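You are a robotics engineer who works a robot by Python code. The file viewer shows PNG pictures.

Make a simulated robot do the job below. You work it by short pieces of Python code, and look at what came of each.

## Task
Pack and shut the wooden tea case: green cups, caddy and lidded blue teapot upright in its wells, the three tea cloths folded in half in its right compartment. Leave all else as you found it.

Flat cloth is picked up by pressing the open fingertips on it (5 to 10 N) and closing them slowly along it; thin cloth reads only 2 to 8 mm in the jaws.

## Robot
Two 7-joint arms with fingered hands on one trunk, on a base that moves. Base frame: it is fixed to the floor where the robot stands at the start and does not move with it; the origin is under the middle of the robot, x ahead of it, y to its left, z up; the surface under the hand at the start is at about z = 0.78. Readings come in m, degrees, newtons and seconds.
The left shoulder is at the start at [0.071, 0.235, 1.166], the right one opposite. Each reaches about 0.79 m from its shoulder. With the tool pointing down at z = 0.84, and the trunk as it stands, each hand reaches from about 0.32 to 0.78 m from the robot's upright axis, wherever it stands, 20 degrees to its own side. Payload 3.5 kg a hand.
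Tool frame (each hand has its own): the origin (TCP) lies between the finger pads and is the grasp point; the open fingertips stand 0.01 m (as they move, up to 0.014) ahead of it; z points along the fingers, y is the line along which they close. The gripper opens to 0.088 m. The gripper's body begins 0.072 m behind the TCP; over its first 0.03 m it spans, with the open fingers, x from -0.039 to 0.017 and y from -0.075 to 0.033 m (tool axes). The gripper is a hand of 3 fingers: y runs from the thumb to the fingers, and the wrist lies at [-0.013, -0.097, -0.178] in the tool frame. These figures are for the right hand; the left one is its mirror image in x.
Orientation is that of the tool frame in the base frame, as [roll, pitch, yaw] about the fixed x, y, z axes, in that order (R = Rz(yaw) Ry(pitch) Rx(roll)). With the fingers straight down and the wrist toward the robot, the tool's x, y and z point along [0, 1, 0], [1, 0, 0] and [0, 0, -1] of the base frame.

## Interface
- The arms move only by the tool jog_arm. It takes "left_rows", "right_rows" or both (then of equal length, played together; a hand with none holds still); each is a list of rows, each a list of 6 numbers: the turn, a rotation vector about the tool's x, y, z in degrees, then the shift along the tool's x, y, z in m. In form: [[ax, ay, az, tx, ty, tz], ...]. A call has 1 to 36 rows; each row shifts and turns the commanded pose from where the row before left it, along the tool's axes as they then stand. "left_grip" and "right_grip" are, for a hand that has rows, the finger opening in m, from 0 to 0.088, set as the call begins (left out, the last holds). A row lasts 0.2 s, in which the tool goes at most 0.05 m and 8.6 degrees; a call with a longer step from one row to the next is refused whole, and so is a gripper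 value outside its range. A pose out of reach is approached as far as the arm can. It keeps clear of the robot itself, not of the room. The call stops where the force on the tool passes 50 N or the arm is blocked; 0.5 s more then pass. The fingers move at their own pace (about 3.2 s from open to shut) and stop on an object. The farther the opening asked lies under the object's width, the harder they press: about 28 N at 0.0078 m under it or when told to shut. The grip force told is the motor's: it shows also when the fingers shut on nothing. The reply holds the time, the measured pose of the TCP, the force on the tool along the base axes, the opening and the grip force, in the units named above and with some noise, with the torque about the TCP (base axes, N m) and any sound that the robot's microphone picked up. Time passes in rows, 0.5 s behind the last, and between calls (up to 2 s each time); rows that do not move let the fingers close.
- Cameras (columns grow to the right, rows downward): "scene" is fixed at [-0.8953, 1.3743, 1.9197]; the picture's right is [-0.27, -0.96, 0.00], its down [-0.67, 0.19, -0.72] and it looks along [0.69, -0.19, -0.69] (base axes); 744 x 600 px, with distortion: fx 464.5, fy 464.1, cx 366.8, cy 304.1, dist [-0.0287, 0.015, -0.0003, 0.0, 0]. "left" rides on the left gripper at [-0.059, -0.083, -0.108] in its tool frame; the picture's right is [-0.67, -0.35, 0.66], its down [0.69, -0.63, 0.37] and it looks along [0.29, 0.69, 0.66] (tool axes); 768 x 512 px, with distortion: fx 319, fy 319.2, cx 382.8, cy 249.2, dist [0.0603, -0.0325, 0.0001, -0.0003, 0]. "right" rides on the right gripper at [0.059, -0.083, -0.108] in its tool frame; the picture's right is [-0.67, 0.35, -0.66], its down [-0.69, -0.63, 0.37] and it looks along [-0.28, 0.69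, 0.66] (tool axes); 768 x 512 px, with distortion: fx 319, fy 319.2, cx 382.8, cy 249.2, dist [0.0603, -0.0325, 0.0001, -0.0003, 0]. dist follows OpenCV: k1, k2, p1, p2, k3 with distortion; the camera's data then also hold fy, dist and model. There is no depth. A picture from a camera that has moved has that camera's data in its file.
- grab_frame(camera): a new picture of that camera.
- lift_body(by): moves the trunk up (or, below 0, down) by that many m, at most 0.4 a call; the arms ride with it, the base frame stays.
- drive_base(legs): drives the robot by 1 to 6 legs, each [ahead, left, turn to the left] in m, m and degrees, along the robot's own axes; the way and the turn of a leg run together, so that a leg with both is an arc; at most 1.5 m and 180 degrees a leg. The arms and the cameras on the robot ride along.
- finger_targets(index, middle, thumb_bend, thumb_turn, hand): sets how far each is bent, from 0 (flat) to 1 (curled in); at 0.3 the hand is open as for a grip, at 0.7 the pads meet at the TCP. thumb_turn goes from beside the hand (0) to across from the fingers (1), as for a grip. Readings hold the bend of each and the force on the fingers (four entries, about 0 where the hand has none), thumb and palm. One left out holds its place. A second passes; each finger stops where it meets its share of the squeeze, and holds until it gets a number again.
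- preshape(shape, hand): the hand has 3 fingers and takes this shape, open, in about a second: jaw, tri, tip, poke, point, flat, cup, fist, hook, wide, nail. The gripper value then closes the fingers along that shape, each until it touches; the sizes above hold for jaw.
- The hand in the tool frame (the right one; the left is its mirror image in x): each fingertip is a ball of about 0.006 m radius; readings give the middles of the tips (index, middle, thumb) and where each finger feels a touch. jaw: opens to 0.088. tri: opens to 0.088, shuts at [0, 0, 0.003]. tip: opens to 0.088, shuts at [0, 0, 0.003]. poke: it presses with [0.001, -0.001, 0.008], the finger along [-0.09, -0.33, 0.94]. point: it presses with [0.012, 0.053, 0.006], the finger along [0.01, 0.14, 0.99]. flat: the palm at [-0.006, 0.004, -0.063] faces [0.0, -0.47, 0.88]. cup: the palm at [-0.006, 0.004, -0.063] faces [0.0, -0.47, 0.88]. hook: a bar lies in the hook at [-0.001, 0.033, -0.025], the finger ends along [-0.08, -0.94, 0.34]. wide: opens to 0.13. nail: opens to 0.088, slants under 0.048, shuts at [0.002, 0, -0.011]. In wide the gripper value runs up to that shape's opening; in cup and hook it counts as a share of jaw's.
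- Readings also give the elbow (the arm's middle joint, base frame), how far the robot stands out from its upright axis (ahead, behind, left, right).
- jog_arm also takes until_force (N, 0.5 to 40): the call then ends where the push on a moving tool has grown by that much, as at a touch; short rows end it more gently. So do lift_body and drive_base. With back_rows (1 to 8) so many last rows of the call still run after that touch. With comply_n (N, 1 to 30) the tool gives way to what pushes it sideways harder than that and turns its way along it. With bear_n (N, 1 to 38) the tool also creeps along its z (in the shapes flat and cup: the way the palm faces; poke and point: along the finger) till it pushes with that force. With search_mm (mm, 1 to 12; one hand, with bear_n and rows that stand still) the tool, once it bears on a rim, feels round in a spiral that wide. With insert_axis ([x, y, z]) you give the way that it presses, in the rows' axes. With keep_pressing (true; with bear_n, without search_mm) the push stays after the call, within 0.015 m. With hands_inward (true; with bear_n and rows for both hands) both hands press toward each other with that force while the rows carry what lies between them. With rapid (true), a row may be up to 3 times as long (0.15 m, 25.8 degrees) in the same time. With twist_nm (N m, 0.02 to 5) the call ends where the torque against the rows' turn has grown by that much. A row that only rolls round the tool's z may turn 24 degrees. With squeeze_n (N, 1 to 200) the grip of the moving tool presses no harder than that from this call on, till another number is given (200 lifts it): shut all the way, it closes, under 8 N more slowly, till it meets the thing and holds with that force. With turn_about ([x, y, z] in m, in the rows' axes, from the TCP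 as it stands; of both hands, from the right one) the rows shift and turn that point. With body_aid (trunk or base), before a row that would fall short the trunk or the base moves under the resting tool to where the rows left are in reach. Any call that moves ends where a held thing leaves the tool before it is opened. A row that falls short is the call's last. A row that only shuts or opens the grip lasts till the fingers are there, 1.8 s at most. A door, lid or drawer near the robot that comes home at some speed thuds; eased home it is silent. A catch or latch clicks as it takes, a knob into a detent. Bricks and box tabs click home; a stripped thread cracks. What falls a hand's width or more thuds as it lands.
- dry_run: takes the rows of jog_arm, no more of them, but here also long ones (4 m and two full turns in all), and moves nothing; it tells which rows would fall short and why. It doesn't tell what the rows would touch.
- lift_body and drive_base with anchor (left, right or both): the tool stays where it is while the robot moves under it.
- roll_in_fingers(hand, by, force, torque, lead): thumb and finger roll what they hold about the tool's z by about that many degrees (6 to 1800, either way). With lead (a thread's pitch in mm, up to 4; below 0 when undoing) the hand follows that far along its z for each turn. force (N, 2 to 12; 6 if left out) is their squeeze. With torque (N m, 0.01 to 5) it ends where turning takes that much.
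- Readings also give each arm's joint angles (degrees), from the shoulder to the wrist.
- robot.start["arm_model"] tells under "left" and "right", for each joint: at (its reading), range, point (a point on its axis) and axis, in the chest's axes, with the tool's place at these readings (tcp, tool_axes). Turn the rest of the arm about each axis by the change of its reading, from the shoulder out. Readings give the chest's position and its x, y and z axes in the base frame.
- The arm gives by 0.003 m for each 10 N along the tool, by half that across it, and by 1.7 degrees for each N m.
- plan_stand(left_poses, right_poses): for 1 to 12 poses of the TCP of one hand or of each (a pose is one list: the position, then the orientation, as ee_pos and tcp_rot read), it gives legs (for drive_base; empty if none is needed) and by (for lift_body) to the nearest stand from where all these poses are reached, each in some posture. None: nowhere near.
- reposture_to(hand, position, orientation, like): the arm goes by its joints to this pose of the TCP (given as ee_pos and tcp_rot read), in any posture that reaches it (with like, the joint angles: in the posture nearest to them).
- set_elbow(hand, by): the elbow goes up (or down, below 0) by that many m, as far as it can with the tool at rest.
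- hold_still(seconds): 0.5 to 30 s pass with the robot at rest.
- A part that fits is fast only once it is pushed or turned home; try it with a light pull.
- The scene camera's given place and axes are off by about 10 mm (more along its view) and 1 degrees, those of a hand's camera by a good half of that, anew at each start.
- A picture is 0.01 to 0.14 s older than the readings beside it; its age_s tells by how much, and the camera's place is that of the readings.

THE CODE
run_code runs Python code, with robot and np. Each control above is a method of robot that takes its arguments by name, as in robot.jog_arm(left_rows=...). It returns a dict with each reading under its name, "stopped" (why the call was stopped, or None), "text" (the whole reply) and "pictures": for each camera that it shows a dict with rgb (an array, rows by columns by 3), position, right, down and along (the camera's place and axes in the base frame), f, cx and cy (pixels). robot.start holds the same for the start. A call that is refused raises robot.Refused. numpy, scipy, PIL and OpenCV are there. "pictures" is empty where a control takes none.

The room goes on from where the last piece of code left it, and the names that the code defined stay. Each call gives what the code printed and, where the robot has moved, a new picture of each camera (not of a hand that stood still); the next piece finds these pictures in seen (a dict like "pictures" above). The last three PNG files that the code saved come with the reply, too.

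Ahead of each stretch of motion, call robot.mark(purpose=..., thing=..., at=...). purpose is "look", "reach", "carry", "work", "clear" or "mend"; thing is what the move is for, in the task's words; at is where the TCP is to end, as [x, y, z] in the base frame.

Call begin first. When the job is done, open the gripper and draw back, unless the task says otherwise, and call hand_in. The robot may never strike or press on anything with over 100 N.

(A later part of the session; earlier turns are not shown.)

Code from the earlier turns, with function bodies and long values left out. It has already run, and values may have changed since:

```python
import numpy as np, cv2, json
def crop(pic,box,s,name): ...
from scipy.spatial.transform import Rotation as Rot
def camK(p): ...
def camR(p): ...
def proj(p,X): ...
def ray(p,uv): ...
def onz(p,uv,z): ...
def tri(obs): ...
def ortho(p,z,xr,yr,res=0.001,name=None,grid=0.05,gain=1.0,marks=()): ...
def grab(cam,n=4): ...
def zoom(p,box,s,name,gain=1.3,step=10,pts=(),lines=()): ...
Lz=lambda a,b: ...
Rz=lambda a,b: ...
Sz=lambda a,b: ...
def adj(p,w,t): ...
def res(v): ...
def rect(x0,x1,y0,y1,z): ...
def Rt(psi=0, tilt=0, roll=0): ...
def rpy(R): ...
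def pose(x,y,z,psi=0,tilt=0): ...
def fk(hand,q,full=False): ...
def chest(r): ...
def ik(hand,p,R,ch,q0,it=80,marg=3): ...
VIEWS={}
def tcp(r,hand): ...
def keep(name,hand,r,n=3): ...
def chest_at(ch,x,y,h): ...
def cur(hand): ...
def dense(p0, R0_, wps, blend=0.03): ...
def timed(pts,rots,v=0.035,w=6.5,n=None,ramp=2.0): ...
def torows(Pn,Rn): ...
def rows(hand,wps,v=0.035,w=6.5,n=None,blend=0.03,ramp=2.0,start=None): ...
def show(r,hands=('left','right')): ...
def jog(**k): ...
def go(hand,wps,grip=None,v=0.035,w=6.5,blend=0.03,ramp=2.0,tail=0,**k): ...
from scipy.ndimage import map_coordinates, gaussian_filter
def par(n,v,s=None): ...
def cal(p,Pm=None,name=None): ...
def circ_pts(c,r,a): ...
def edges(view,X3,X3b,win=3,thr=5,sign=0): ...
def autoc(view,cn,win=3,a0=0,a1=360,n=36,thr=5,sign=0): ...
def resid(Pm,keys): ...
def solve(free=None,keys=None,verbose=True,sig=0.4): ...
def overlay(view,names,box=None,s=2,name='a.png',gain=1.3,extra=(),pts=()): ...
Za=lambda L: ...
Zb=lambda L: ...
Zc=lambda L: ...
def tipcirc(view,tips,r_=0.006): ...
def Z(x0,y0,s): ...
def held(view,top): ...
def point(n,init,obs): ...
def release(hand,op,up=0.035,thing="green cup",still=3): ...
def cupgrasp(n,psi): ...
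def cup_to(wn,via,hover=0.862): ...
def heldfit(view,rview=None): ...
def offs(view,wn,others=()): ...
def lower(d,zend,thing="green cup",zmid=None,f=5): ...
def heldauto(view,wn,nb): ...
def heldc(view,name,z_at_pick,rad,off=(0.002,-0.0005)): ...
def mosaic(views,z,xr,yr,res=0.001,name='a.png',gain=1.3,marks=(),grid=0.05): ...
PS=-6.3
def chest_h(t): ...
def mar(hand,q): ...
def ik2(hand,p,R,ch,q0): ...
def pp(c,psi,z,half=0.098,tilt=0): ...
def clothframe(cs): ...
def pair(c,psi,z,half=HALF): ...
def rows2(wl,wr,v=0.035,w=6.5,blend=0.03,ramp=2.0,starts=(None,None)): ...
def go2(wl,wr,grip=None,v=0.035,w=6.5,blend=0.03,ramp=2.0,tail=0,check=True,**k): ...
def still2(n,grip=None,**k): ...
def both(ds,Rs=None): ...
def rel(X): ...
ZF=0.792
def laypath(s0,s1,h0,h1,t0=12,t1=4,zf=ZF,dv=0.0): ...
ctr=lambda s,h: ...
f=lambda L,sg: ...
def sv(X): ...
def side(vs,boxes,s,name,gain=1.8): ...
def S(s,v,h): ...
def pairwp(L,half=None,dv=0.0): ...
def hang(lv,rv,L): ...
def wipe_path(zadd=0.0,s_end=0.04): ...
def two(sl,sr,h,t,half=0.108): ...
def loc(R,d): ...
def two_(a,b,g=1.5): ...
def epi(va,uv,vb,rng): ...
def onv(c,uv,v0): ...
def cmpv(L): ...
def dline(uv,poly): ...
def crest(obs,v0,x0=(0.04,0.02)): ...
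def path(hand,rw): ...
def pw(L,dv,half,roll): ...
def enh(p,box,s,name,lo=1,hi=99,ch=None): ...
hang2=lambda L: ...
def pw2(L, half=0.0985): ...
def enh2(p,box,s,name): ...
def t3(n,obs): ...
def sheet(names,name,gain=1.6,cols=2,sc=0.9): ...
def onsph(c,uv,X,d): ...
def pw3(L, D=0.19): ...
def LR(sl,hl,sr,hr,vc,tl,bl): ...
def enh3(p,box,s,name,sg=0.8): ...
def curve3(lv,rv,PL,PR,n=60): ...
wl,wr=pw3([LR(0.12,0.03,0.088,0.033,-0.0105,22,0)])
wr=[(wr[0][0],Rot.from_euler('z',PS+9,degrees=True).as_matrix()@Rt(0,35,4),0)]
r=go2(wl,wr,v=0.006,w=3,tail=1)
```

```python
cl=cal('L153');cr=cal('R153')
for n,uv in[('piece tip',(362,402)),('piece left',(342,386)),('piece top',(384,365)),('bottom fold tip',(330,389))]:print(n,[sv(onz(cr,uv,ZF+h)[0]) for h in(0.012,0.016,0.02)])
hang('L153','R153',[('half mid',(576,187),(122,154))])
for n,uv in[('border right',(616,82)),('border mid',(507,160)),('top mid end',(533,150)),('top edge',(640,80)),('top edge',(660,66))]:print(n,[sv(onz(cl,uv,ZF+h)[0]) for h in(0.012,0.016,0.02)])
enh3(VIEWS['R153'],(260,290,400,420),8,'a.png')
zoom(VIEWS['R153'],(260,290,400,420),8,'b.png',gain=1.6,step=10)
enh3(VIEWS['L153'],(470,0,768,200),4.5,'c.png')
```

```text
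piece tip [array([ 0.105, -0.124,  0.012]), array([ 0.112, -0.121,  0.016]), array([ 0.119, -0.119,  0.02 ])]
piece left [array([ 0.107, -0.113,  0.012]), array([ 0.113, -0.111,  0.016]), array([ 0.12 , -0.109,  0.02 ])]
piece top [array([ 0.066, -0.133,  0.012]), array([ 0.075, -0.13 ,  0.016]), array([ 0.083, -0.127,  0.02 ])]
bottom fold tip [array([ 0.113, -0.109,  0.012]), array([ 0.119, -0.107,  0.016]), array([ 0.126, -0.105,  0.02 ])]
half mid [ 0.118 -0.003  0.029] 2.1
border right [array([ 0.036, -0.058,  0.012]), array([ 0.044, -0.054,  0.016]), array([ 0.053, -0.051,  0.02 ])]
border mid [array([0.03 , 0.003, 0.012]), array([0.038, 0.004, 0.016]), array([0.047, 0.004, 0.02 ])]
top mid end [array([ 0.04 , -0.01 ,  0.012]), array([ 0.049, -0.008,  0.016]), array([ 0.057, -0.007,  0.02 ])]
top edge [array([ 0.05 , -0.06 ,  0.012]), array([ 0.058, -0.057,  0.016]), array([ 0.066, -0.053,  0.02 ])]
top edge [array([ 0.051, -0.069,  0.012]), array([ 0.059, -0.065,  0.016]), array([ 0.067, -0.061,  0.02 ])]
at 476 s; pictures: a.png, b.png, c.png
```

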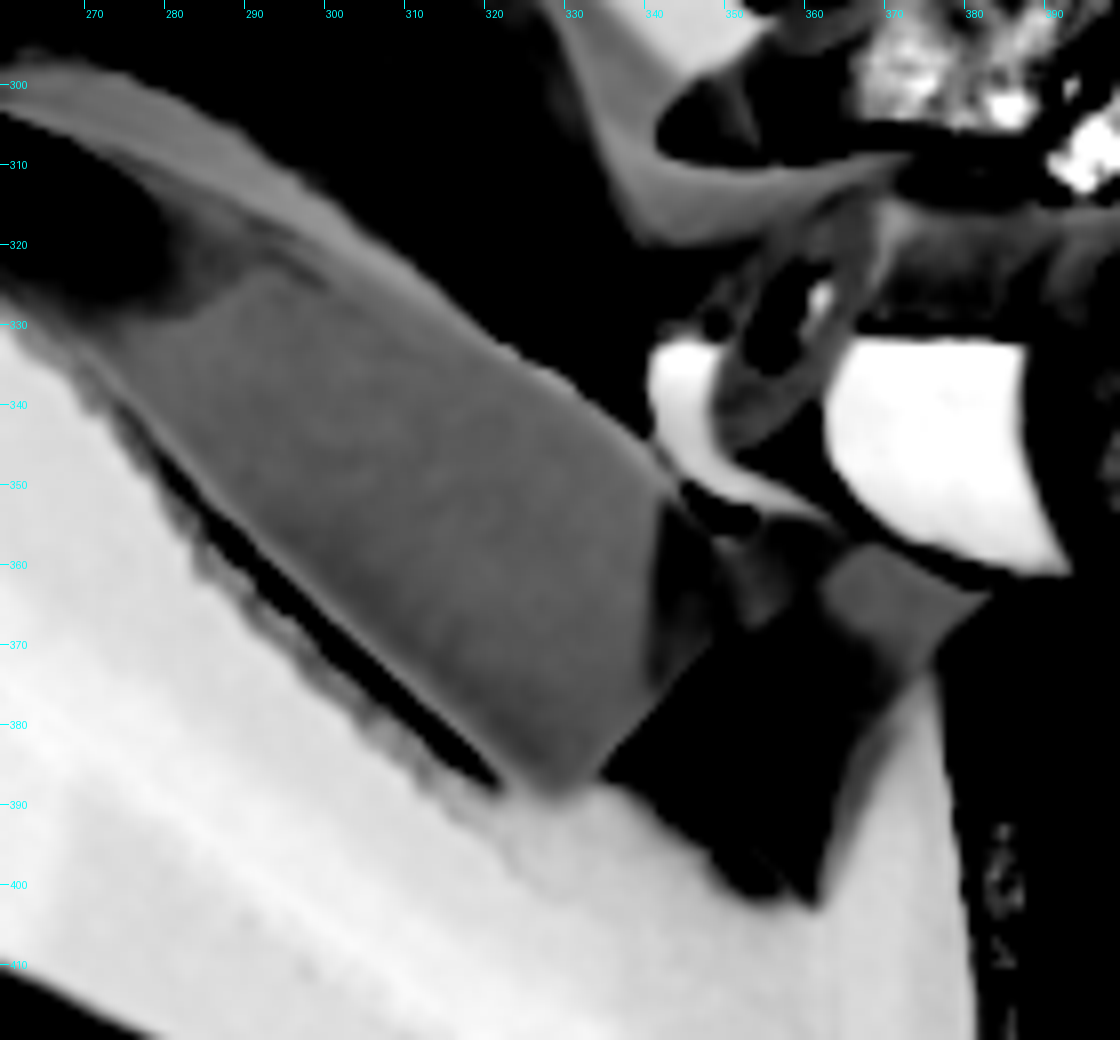

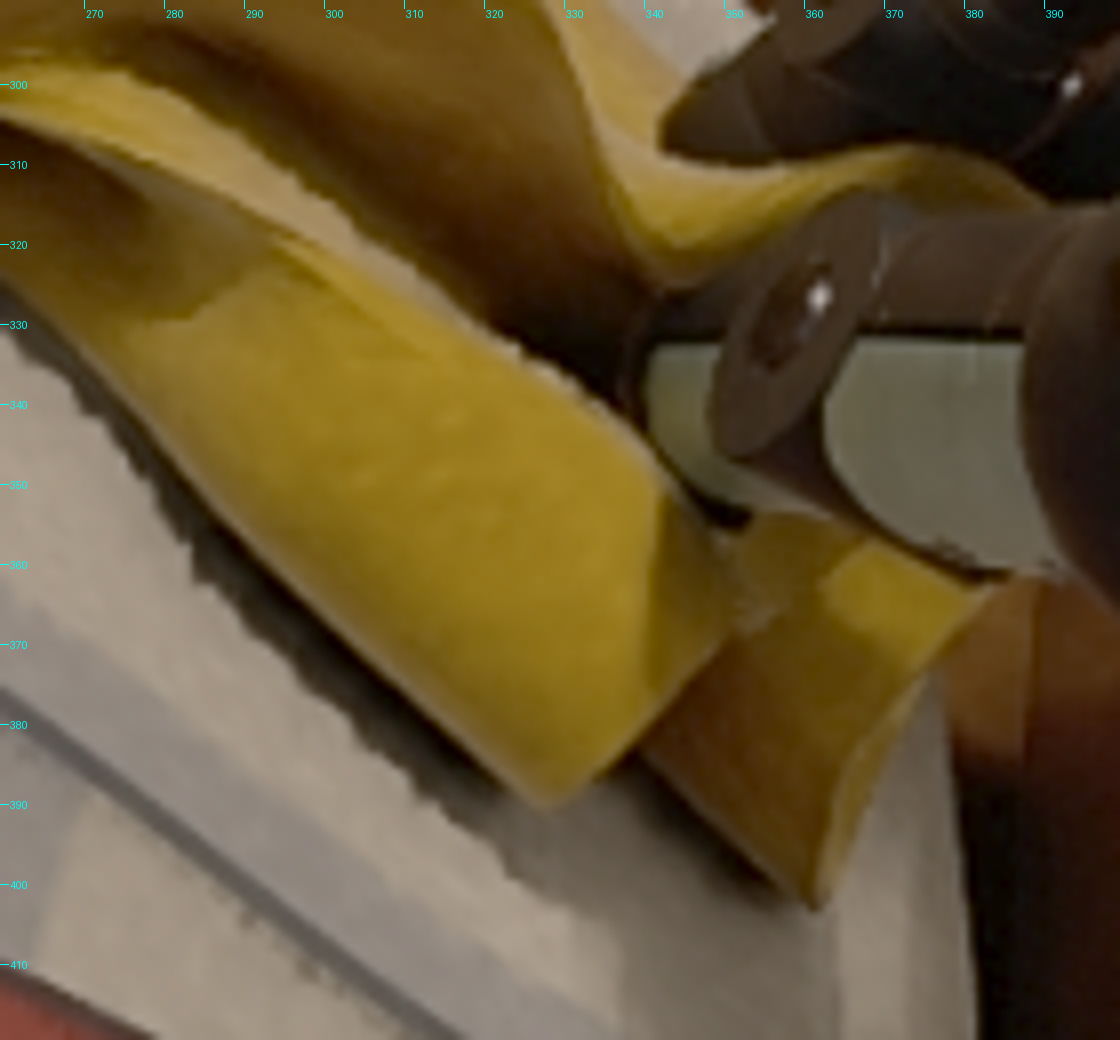

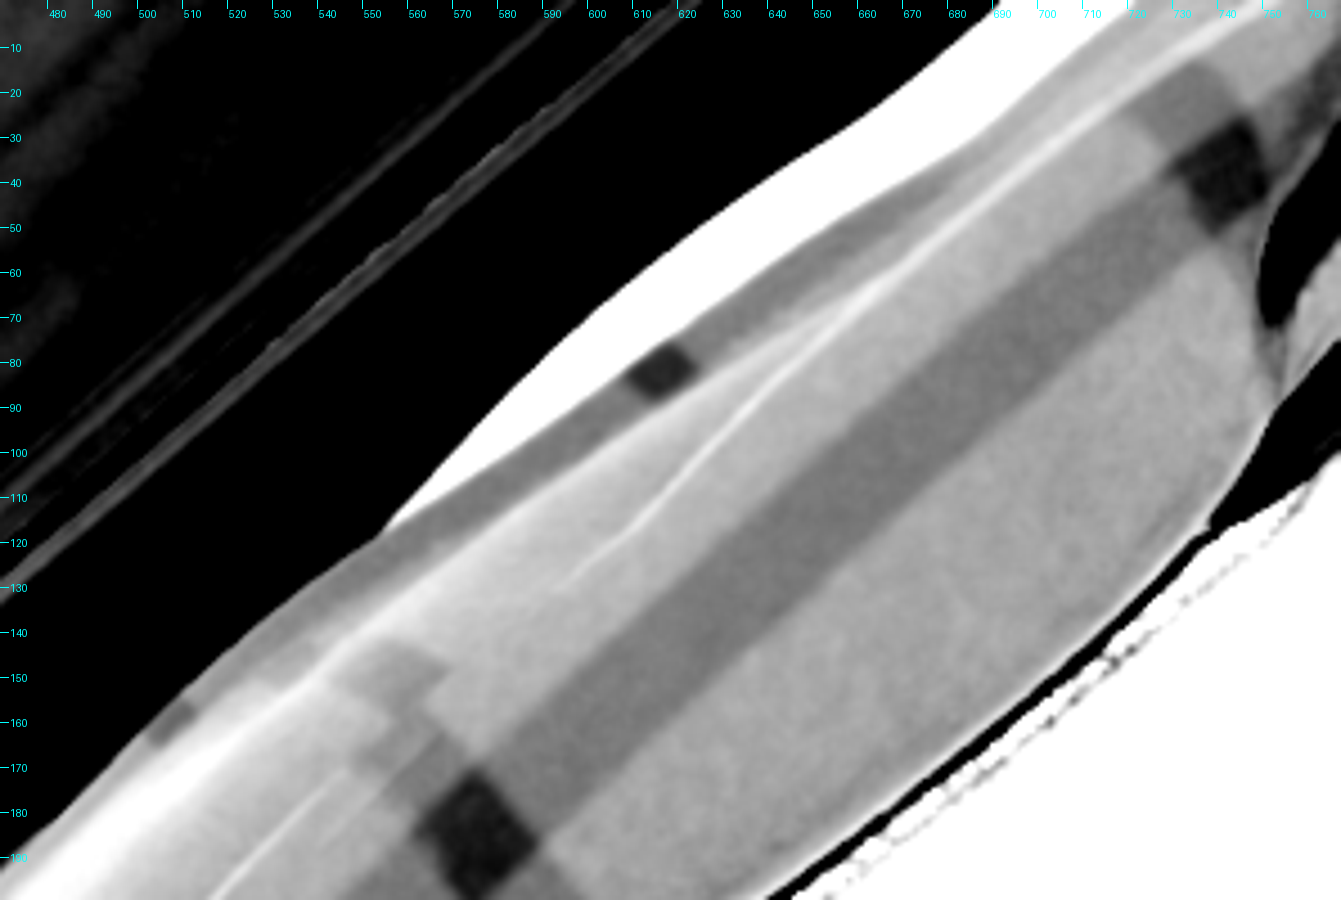

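```python
robot.mark(purpose='work',thing='yellow tea cloth',at=list(map(float,S(0.117,-0.106,0.03))))
wl=[(S(0.124,0.083,0.032),Rt(PS+3,12,-3),0)];wr=[(S(0.117,-0.106,0.03),Rt(PS+3,20,4),0)]
a,b=rows2(wl,wr,0.006,3);print(len(a));a+=[[0]*6]*1;b+=[[0]*6]*1
r=jog(left_rows=a,right_rows=b,left_grip=0.04)
keep('L154','left',r,8);keep('R154','right',r,8)
zoom(VIEWS['L154'],(300,0,768,450),2.6,'a.png',gain=1.5,step=20)
```

```text
8
t 478.4 stopped: None
left pos [0.7443, -0.0996, 0.8234] rot [168.0, 2.9, 86.5] F [1.0, -2.2, 0.6] T [0.4, 0.3, 0.06] open 0.0396 gf 0.1 ff [0.0, 0.0, 0.0, 0.1, 0.1, 0.0] q [57.0, 13.4, -45.8, 70.1, 25.3, -77.5, 84.9] el [0.441, 0.162, 0.975]
right pos [0.7303, -0.2876, 0.8224] rot [160.0, -3.7, 87.8] F [1.5, 0.7, 0.6] T [0.09, 0.36, -0.11] open 0.0 gf 10.1 ff [0.1, 0.0, 0.1, 0.1, 0.0, 0.0] q [40.2, 30.9, -31.8, 84.6, 24.4, -56.1, 59.6] el [0.315, -0.425, 0.946]
  >> left joints allow a turn about the tool's z of: [100.0, -60.0]
  >> right joints allow a turn about the tool's z of: [120.0, -40.0]
at 478 s; pictures: scene, right, left, a.png
```

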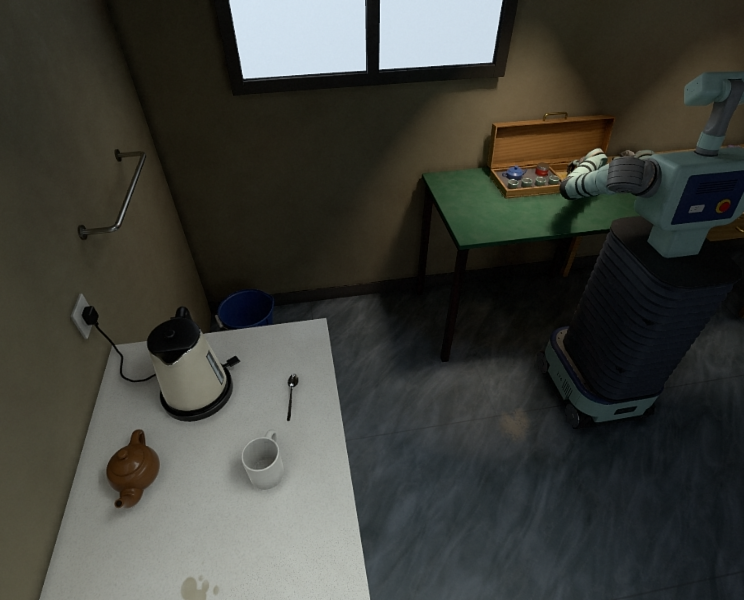

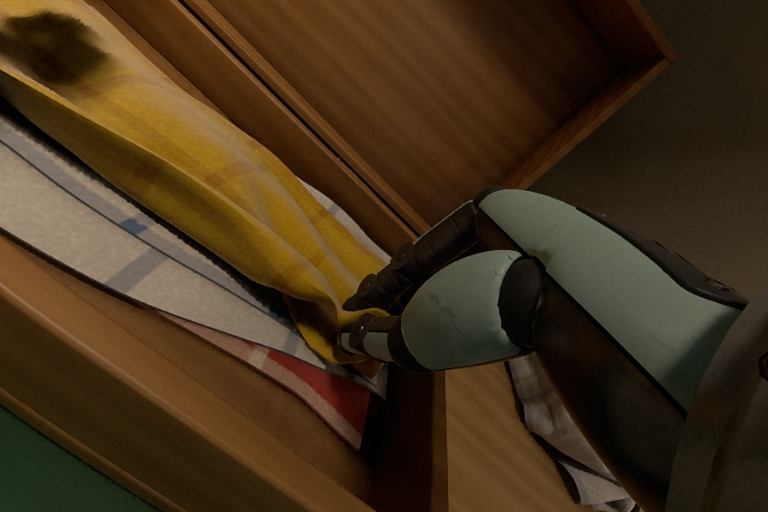

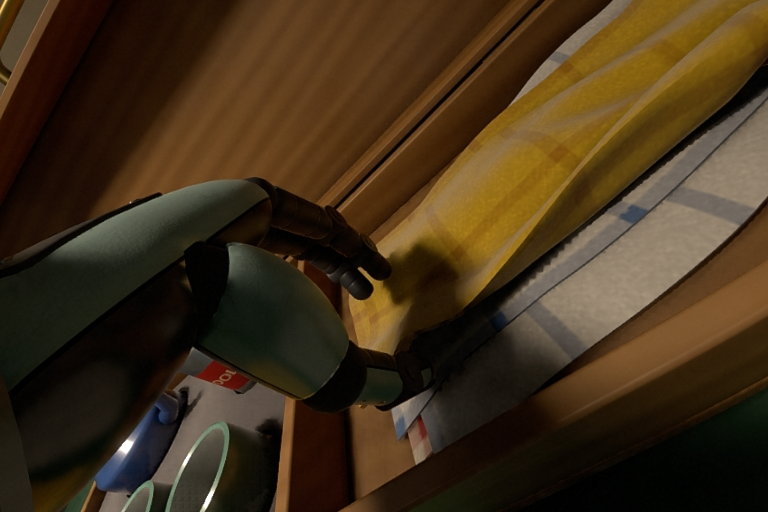

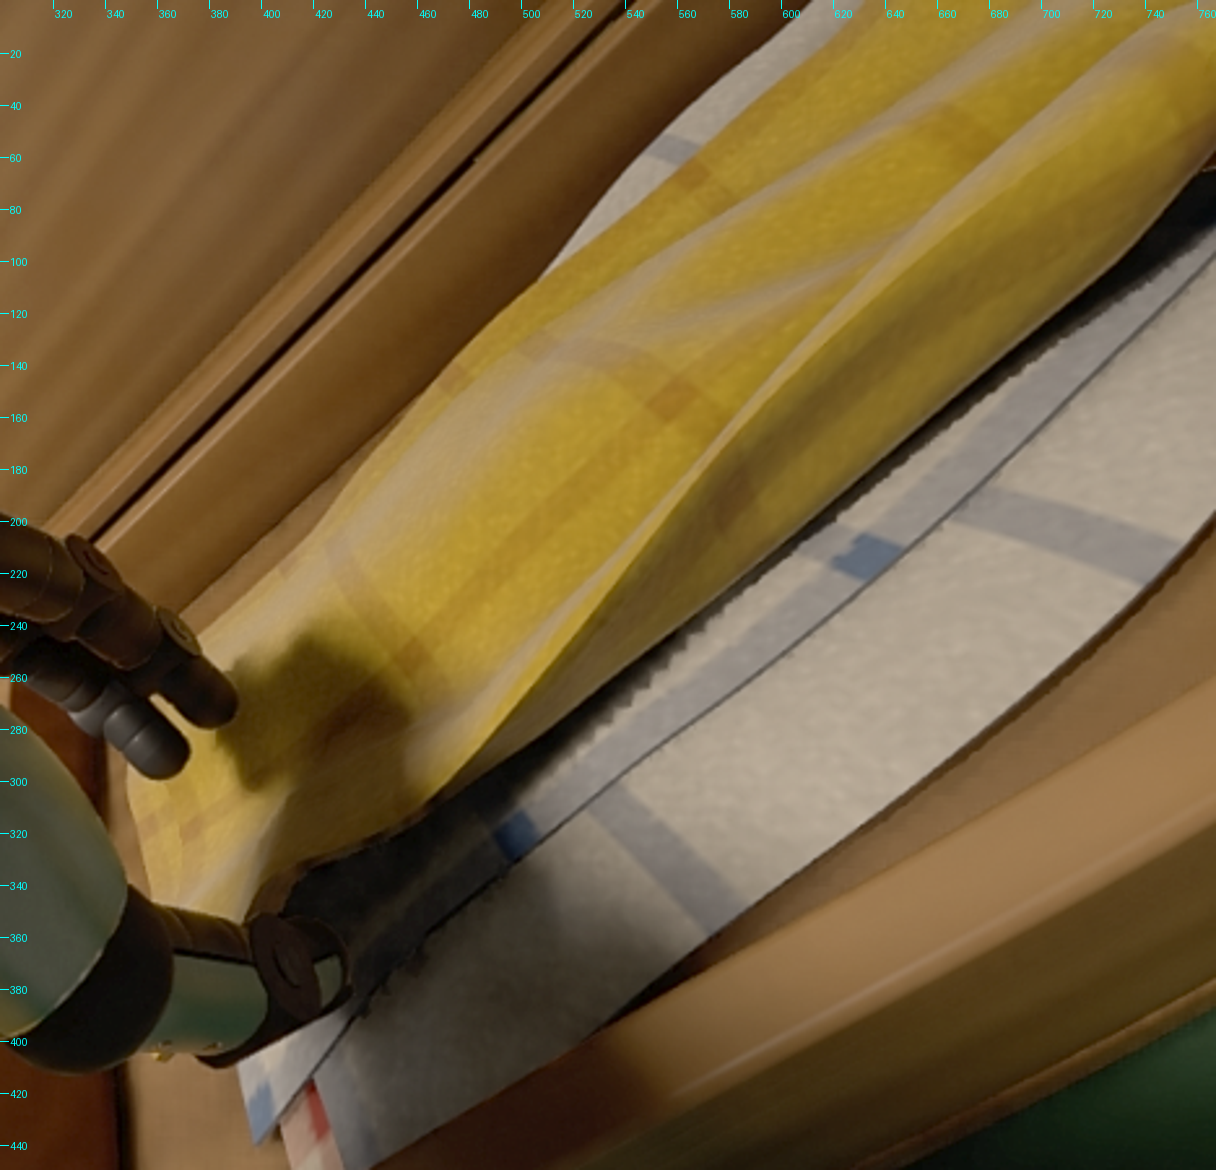

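```python
robot.mark(purpose='clear',thing='yellow tea cloth',at=list(map(float,S(0.13,0.075,0.12))))
r=go('left',[(S(0.125,0.083,0.06),Rt(PS,12,0),0.02),(S(0.13,0.075,0.12),Rt(PS-4,12,0),0)],grip=0.05,v=0.025,w=5,tail=1)
keep('L155','left',r,12)
zoom(VIEWS['L155'],(340,0,768,470),2.8,'a.png',gain=1.5,step=20)
enh3(VIEWS['L155'],(340,0,768,470),2.8,'b.png')
```

```text
t 480.0 stopped: None
left pos [0.7365, -0.1068, 0.9119] rot [167.6, 0.2, 79.6] F [-1.0, -0.9, -2.2] T [0.22, -0.34, -0.15] open 0.0481 gf 0.0 ff [0.1, 0.0, 0.0, 0.1, 0.1, 0.0] q [61.4, 16.3, -41.1, 81.2, 37.2, -90.0, 78.0] el [0.459, 0.17, 1.0]
  >> left joints allow a turn about the tool's z of: [100.0, -80.0]
at 480 s; pictures: scene, left, a.png, b.png
```

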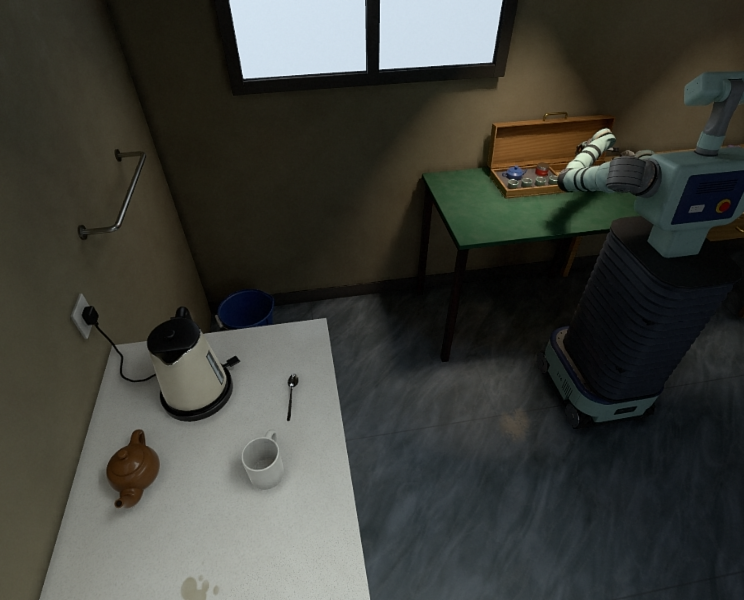

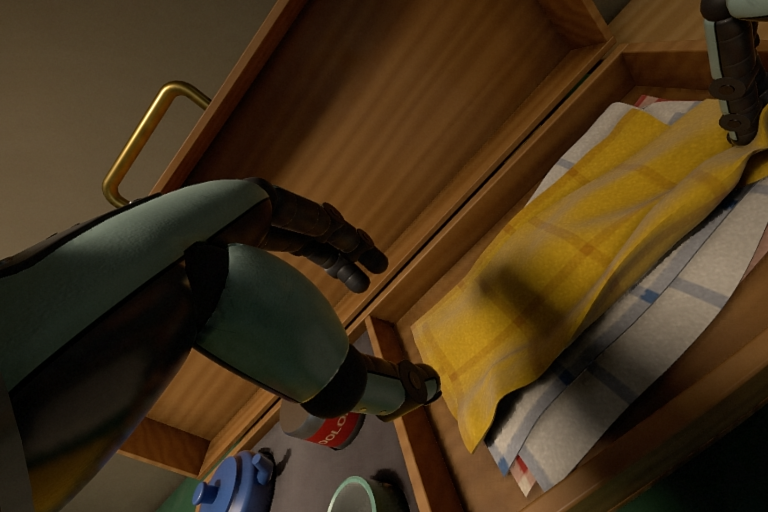

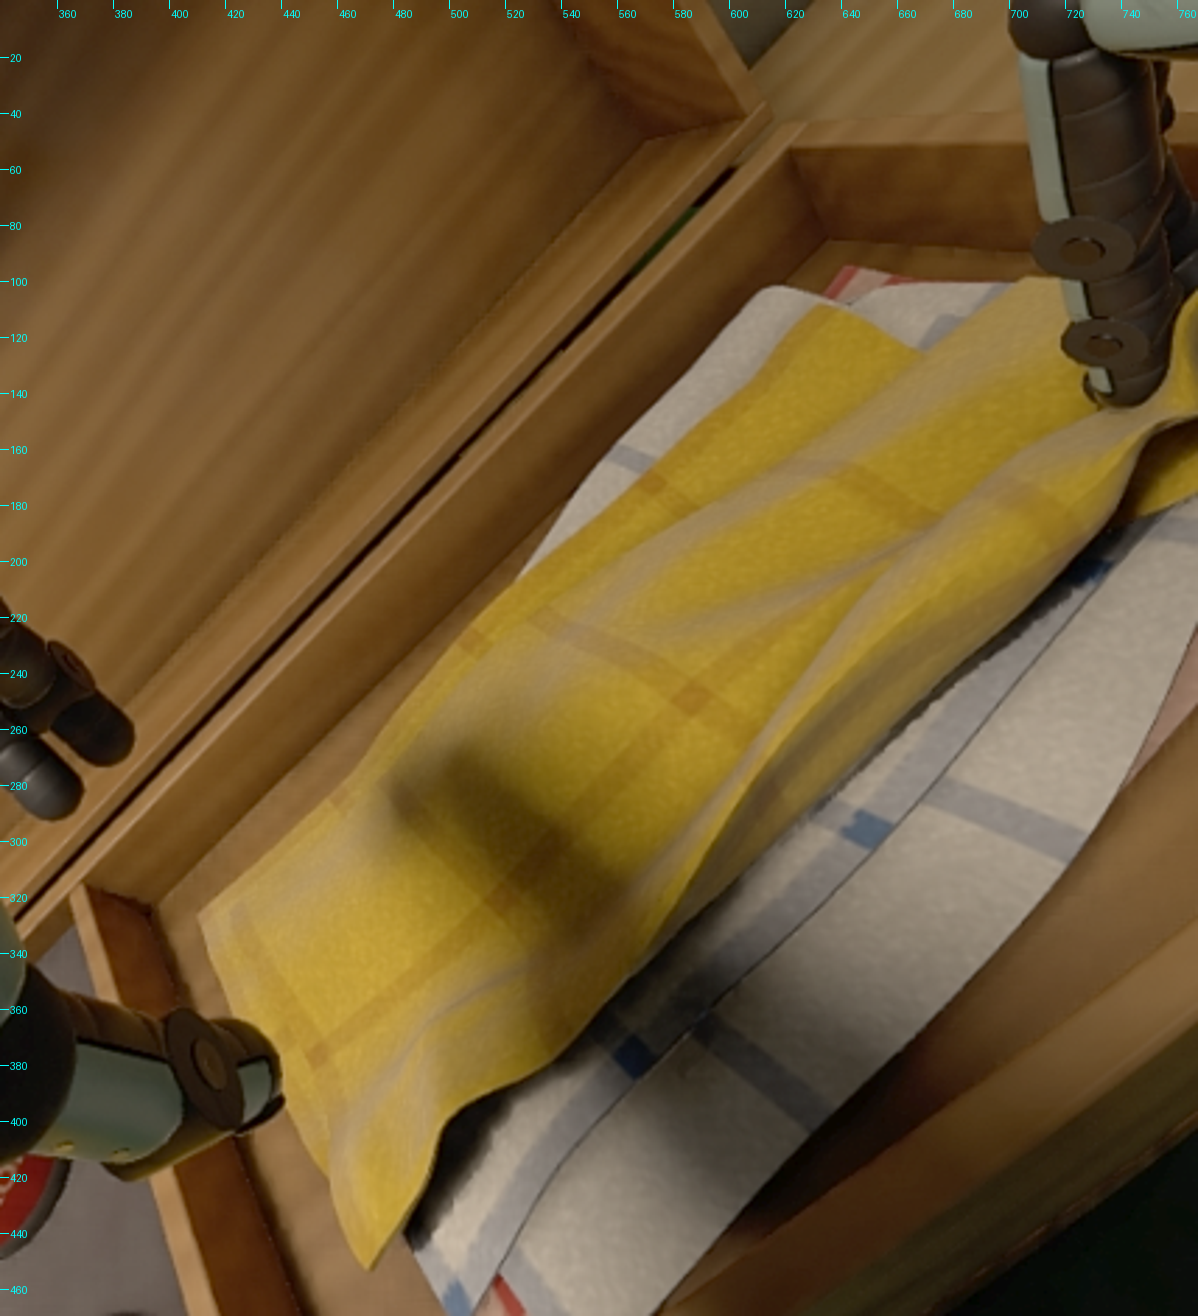

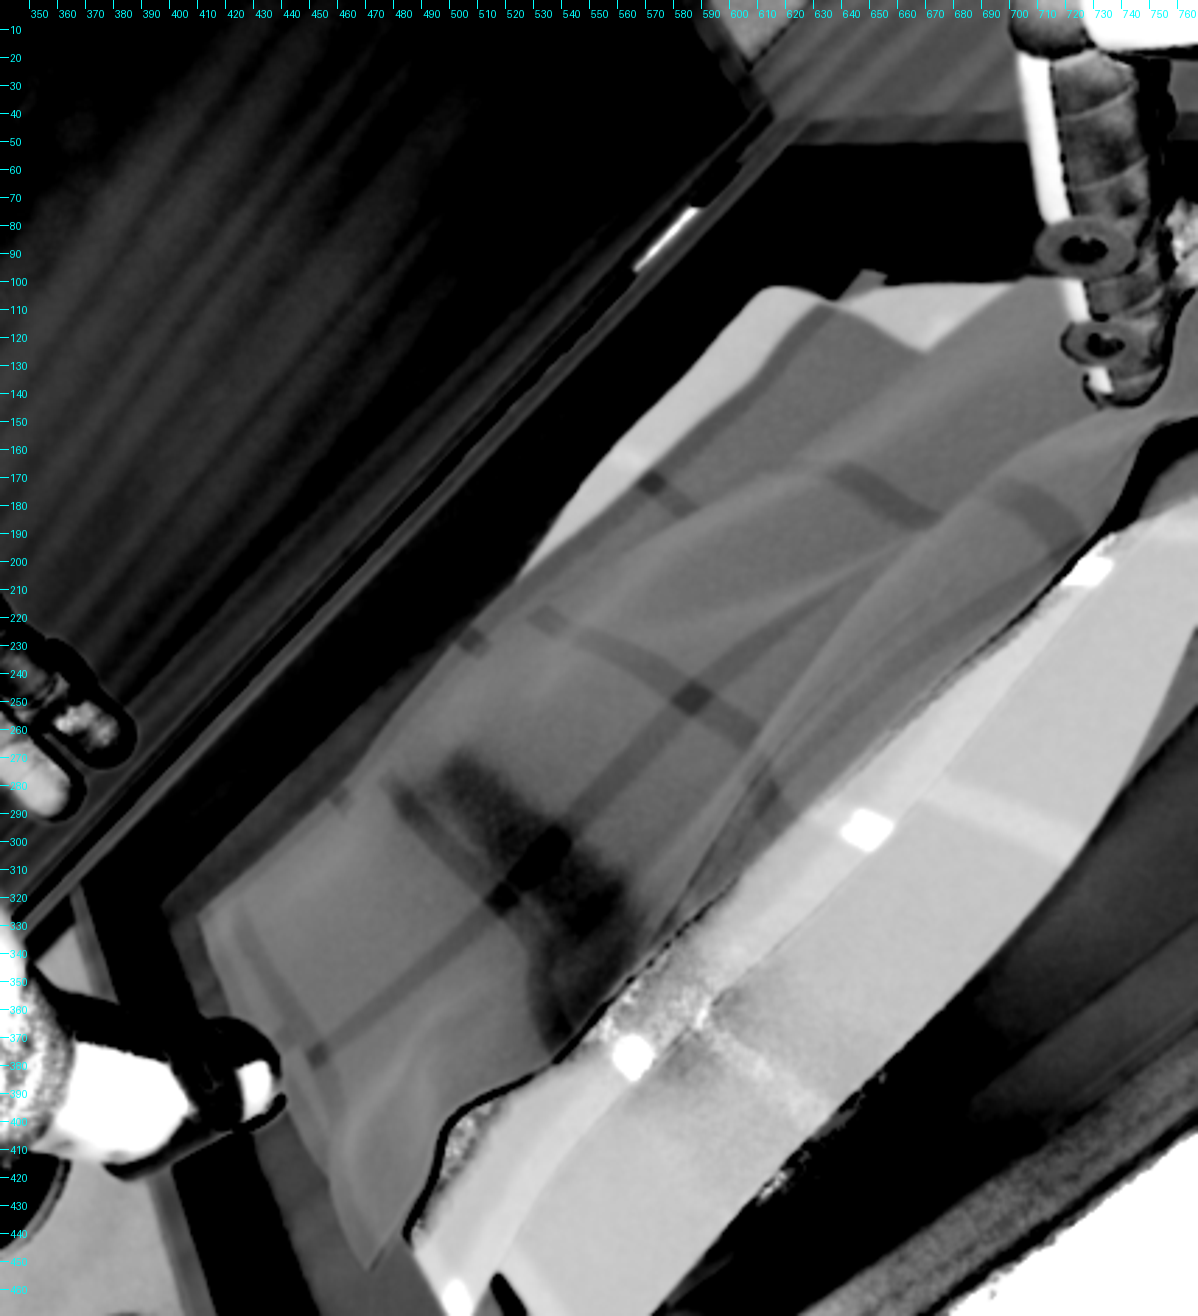

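```python
cl=cal('L155')
for n,uv in[('bottom R corner',(630,109)),('top R corner',(705,99)),('cross of edges',(669,125)),('top edge at right stripe',(615,166)),('top edge',(590,181)),('top mid end',(527,217)),('bottom border mid',(508,228)),('bottom L corner',(411,327)),('top L corner',(421,322)),('fold L',(472,452)),('fold mid',(625,295))]:print(n,[sv(onz(cl,uv,ZF+h)[0]) for h in(0.004,0.012,0.018)])
t3('top q3 mid',[('L155',(587,249)),('L154',(558,153))])
t3('top q3 left',[('L155',(519,321)),('L154',(458,253))])
t3('top q3 border',[('L155',(453,377)),('L154',(373,319))])
t3('top q3 right',[('L155',(668,184)),('L154',(678,56))])
zoom(VIEWS['L155'],(560,70,768,230),6.5,'a.png',gain=1.2,step=10)
enh3(VIEWS['L155'],(560,90,768,230),6.5,'b.png')
```

```text
bottom R corner [array([ 0.022, -0.121,  0.004]), array([ 0.03 , -0.115,  0.012]), array([ 0.037, -0.111,  0.018])]
top R corner [array([ 0.063, -0.135,  0.004]), array([ 0.07 , -0.128,  0.012]), array([ 0.075, -0.124,  0.018])]
cross of edges [array([ 0.059, -0.113,  0.004]), array([ 0.066, -0.107,  0.012]), array([ 0.071, -0.103,  0.018])]
top edge at right stripe [array([ 0.052, -0.076,  0.004]), array([ 0.06 , -0.072,  0.012]), array([ 0.065, -0.069,  0.018])]
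top edge [array([ 0.047, -0.06 ,  0.004]), array([ 0.054, -0.057,  0.012]), array([ 0.06 , -0.054,  0.018])]
top mid end [array([ 0.028, -0.015,  0.004]), array([ 0.037, -0.014,  0.012]), array([ 0.043, -0.012,  0.018])]
bottom border mid [array([0.022, 0.001, 0.004]), array([0.031, 0.002, 0.012]), array([0.037, 0.002, 0.018])]
bottom L corner [array([0.026, 0.123, 0.004]), array([0.034, 0.119, 0.012]), array([0.04 , 0.116, 0.018])]
top L corner [array([0.03 , 0.112, 0.004]), array([0.038, 0.108, 0.012]), array([0.044, 0.106, 0.018])]
fold L [array([0.139, 0.121, 0.004]), array([0.142, 0.117, 0.012]), array([0.145, 0.115, 0.018])]
fold mid [array([ 0.125, -0.007,  0.004]), array([ 0.13 , -0.006,  0.012]), array([ 0.133, -0.005,  0.018])]
top q3 mid [ 0.1   -0.014  0.021] 0.6
top q3 left [0.1   0.045 0.012] 0.0
top q3 border [0.096 0.106 0.01 ] 0.7
top q3 right [ 0.102 -0.065  0.022] 6.7
at 480 s; pictures: a.png, b.png
```

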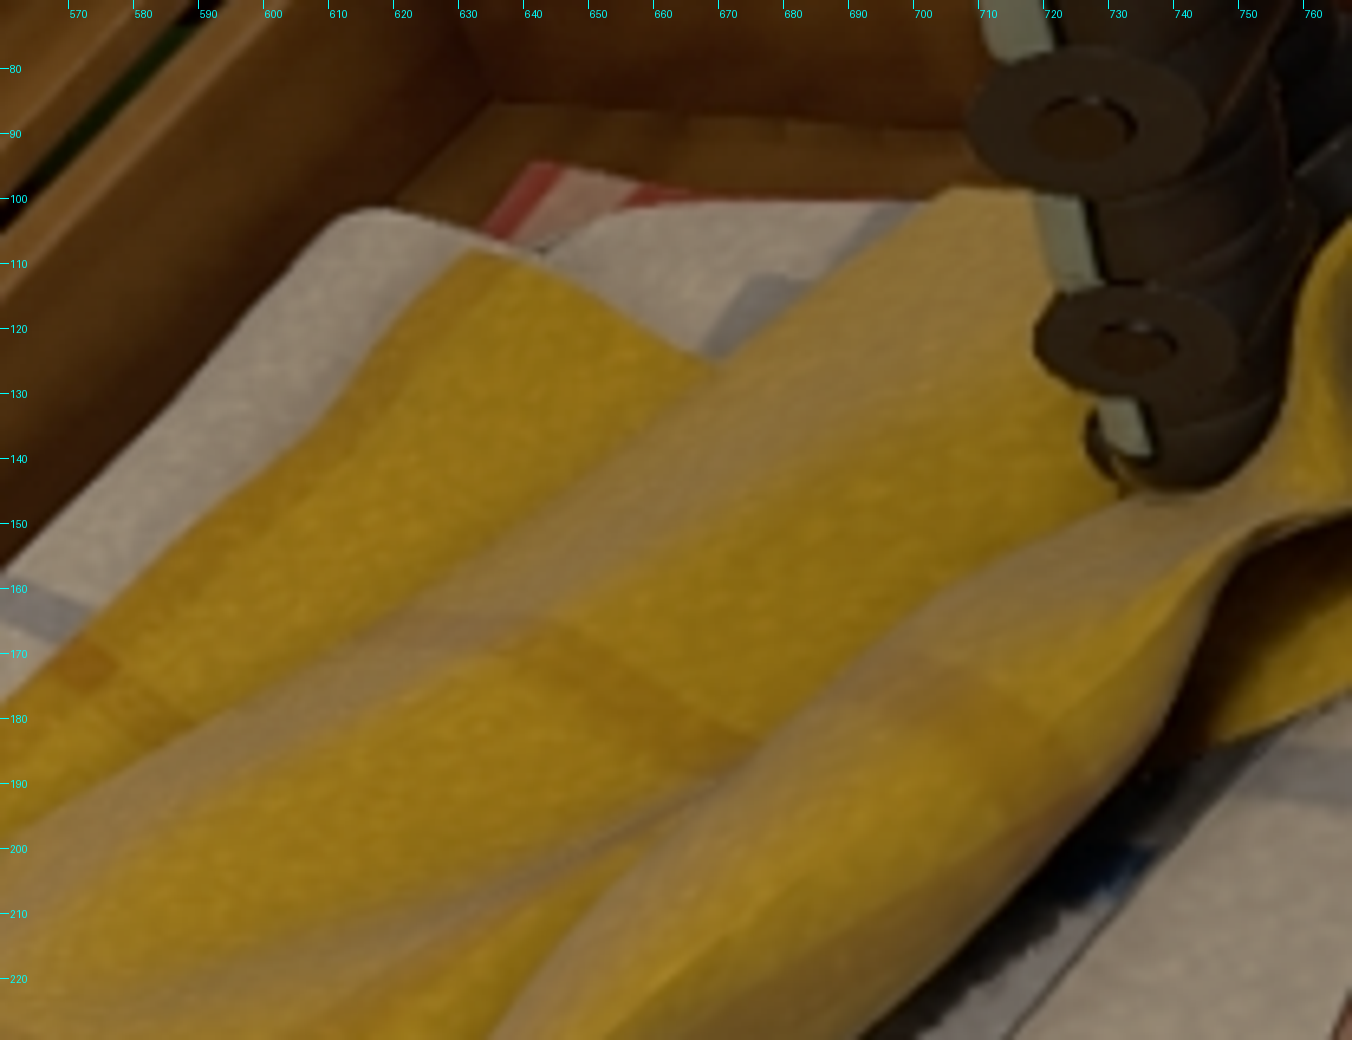

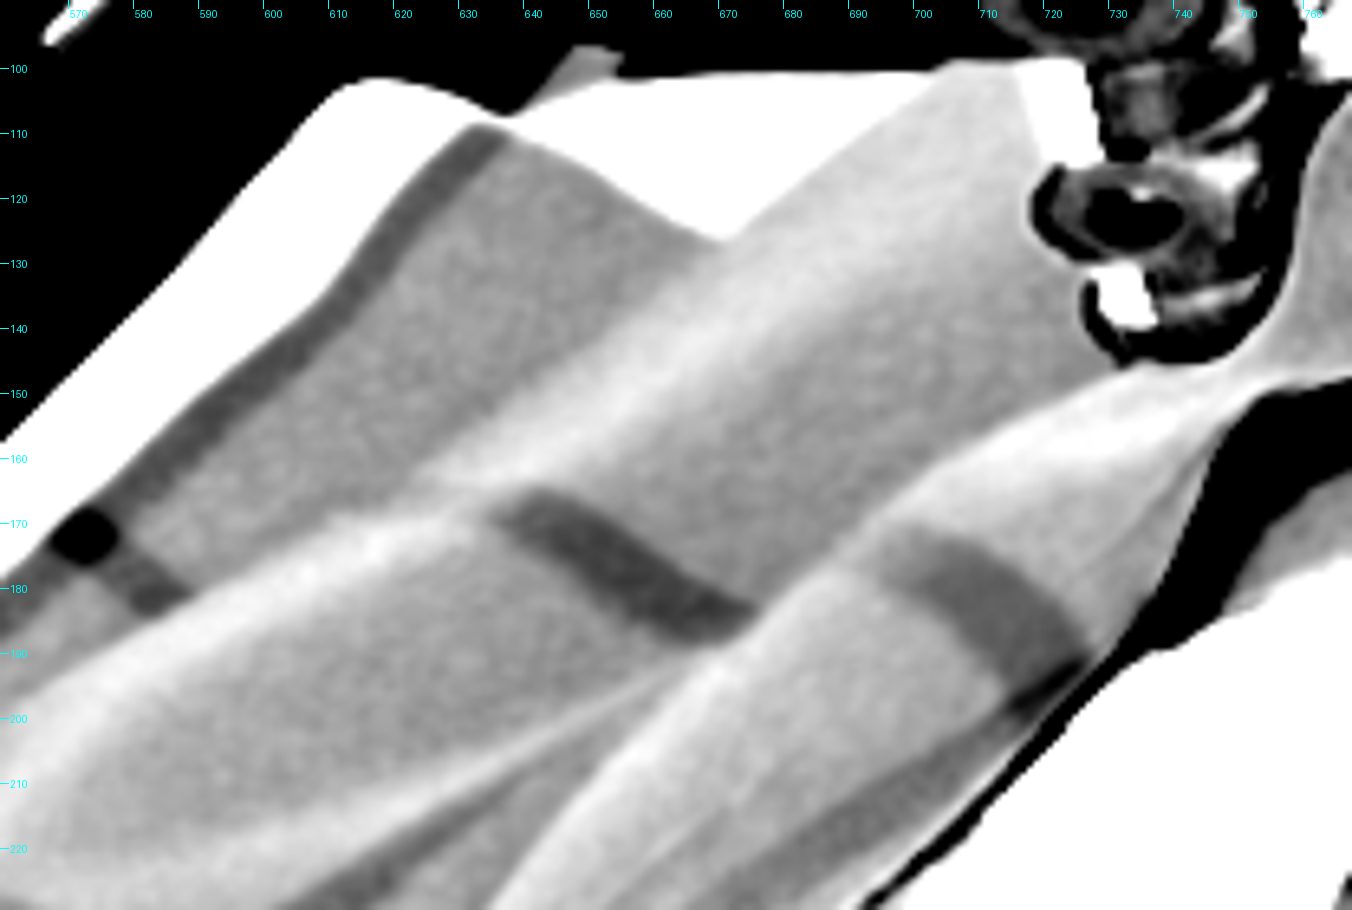

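```python
def RY(yaw,tilt,ro): return Rot.from_euler('z',PS+yaw,degrees=True).as_matrix()@Rot.from_euler('x',ro,degrees=True).as_matrix()@Rt(0,tilt,0)
robot.mark(purpose='mend',thing='yellow tea cloth',at=list(map(float,S(0.052,-0.073,0.095))))
wr=[(S(0.11,-0.098,0.07),RY(6,28,0),0.02),(S(0.082,-0.082,0.096),RY(13,40,-5),0.015),(S(0.052,-0.073,0.095),RY(20,50,-8),0)]
wl=[(S(0.065,0.125,0.16),Rt(PS-27,10,0),0)]
a,b=rows2(wl,wr,0.013,4.5);print(len(a),robot.dry_run(left_rows=a,right_rows=b)['text'])
r=go2(wl,wr,v=0.013,w=4.5,tail=1)
keep('L156','left',r,12);keep('R156','right',r,12)
zoom(VIEWS['L156'],(300,0,768,470),2.6,'a.png',gain=1.5,step=20)
zoom(VIEWS['R156'],(0,100,438,512),2.6,'b.png',gain=1.8,step=20)
```

```text
12 every row is in reach
left fingertips at the last pose, as now bent (base frame): [[0.83, -0.085, 0.954], [0.838, -0.073, 0.954], [0.782, -0.047, 0.944]]
right fingertips at the last pose, as now bent (base frame): [[0.8, -0.255, 0.886], [0.804, -0.271, 0.887], [0.796, -0.264, 0.878]]
t 483.4 stopped: None
left pos [0.8076, -0.0638, 0.9521] rot [169.9, -0.1, 56.7] F [-0.8, -0.4, 1.9] T [0.14, 0.04, -0.04] open 0.0481 gf 0.0 ff [0.1, 0.0, 0.0, 0.0, 0.0, 0.1] q [70.6, 25.2, -36.9, 63.7, 63.5, -68.2, 31.7] el [0.488, 0.198, 1.059]
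right pos [0.7978, -0.2619, 0.8878] rot [130.0, 7.7, 103.9] F [0.7, -0.3, -1.3] T [-0.03, 0.08, 0.09] open 0.0 gf 10.4 ff [0.1, 0.1, 0.1, 0.0, 0.0, 0.0] q [42.5, 26.1, -28.3, 71.4, -15.8, -10.3, 51.6] el [0.329, -0.402, 0.944]
  >> left joints allow a turn about the tool's z of: [40.0, -80.0]
  >> right joints allow a turn about the tool's z of: [50.0, -290.0]
at 483 s; pictures: scene, right, left, a.png, b.png
```

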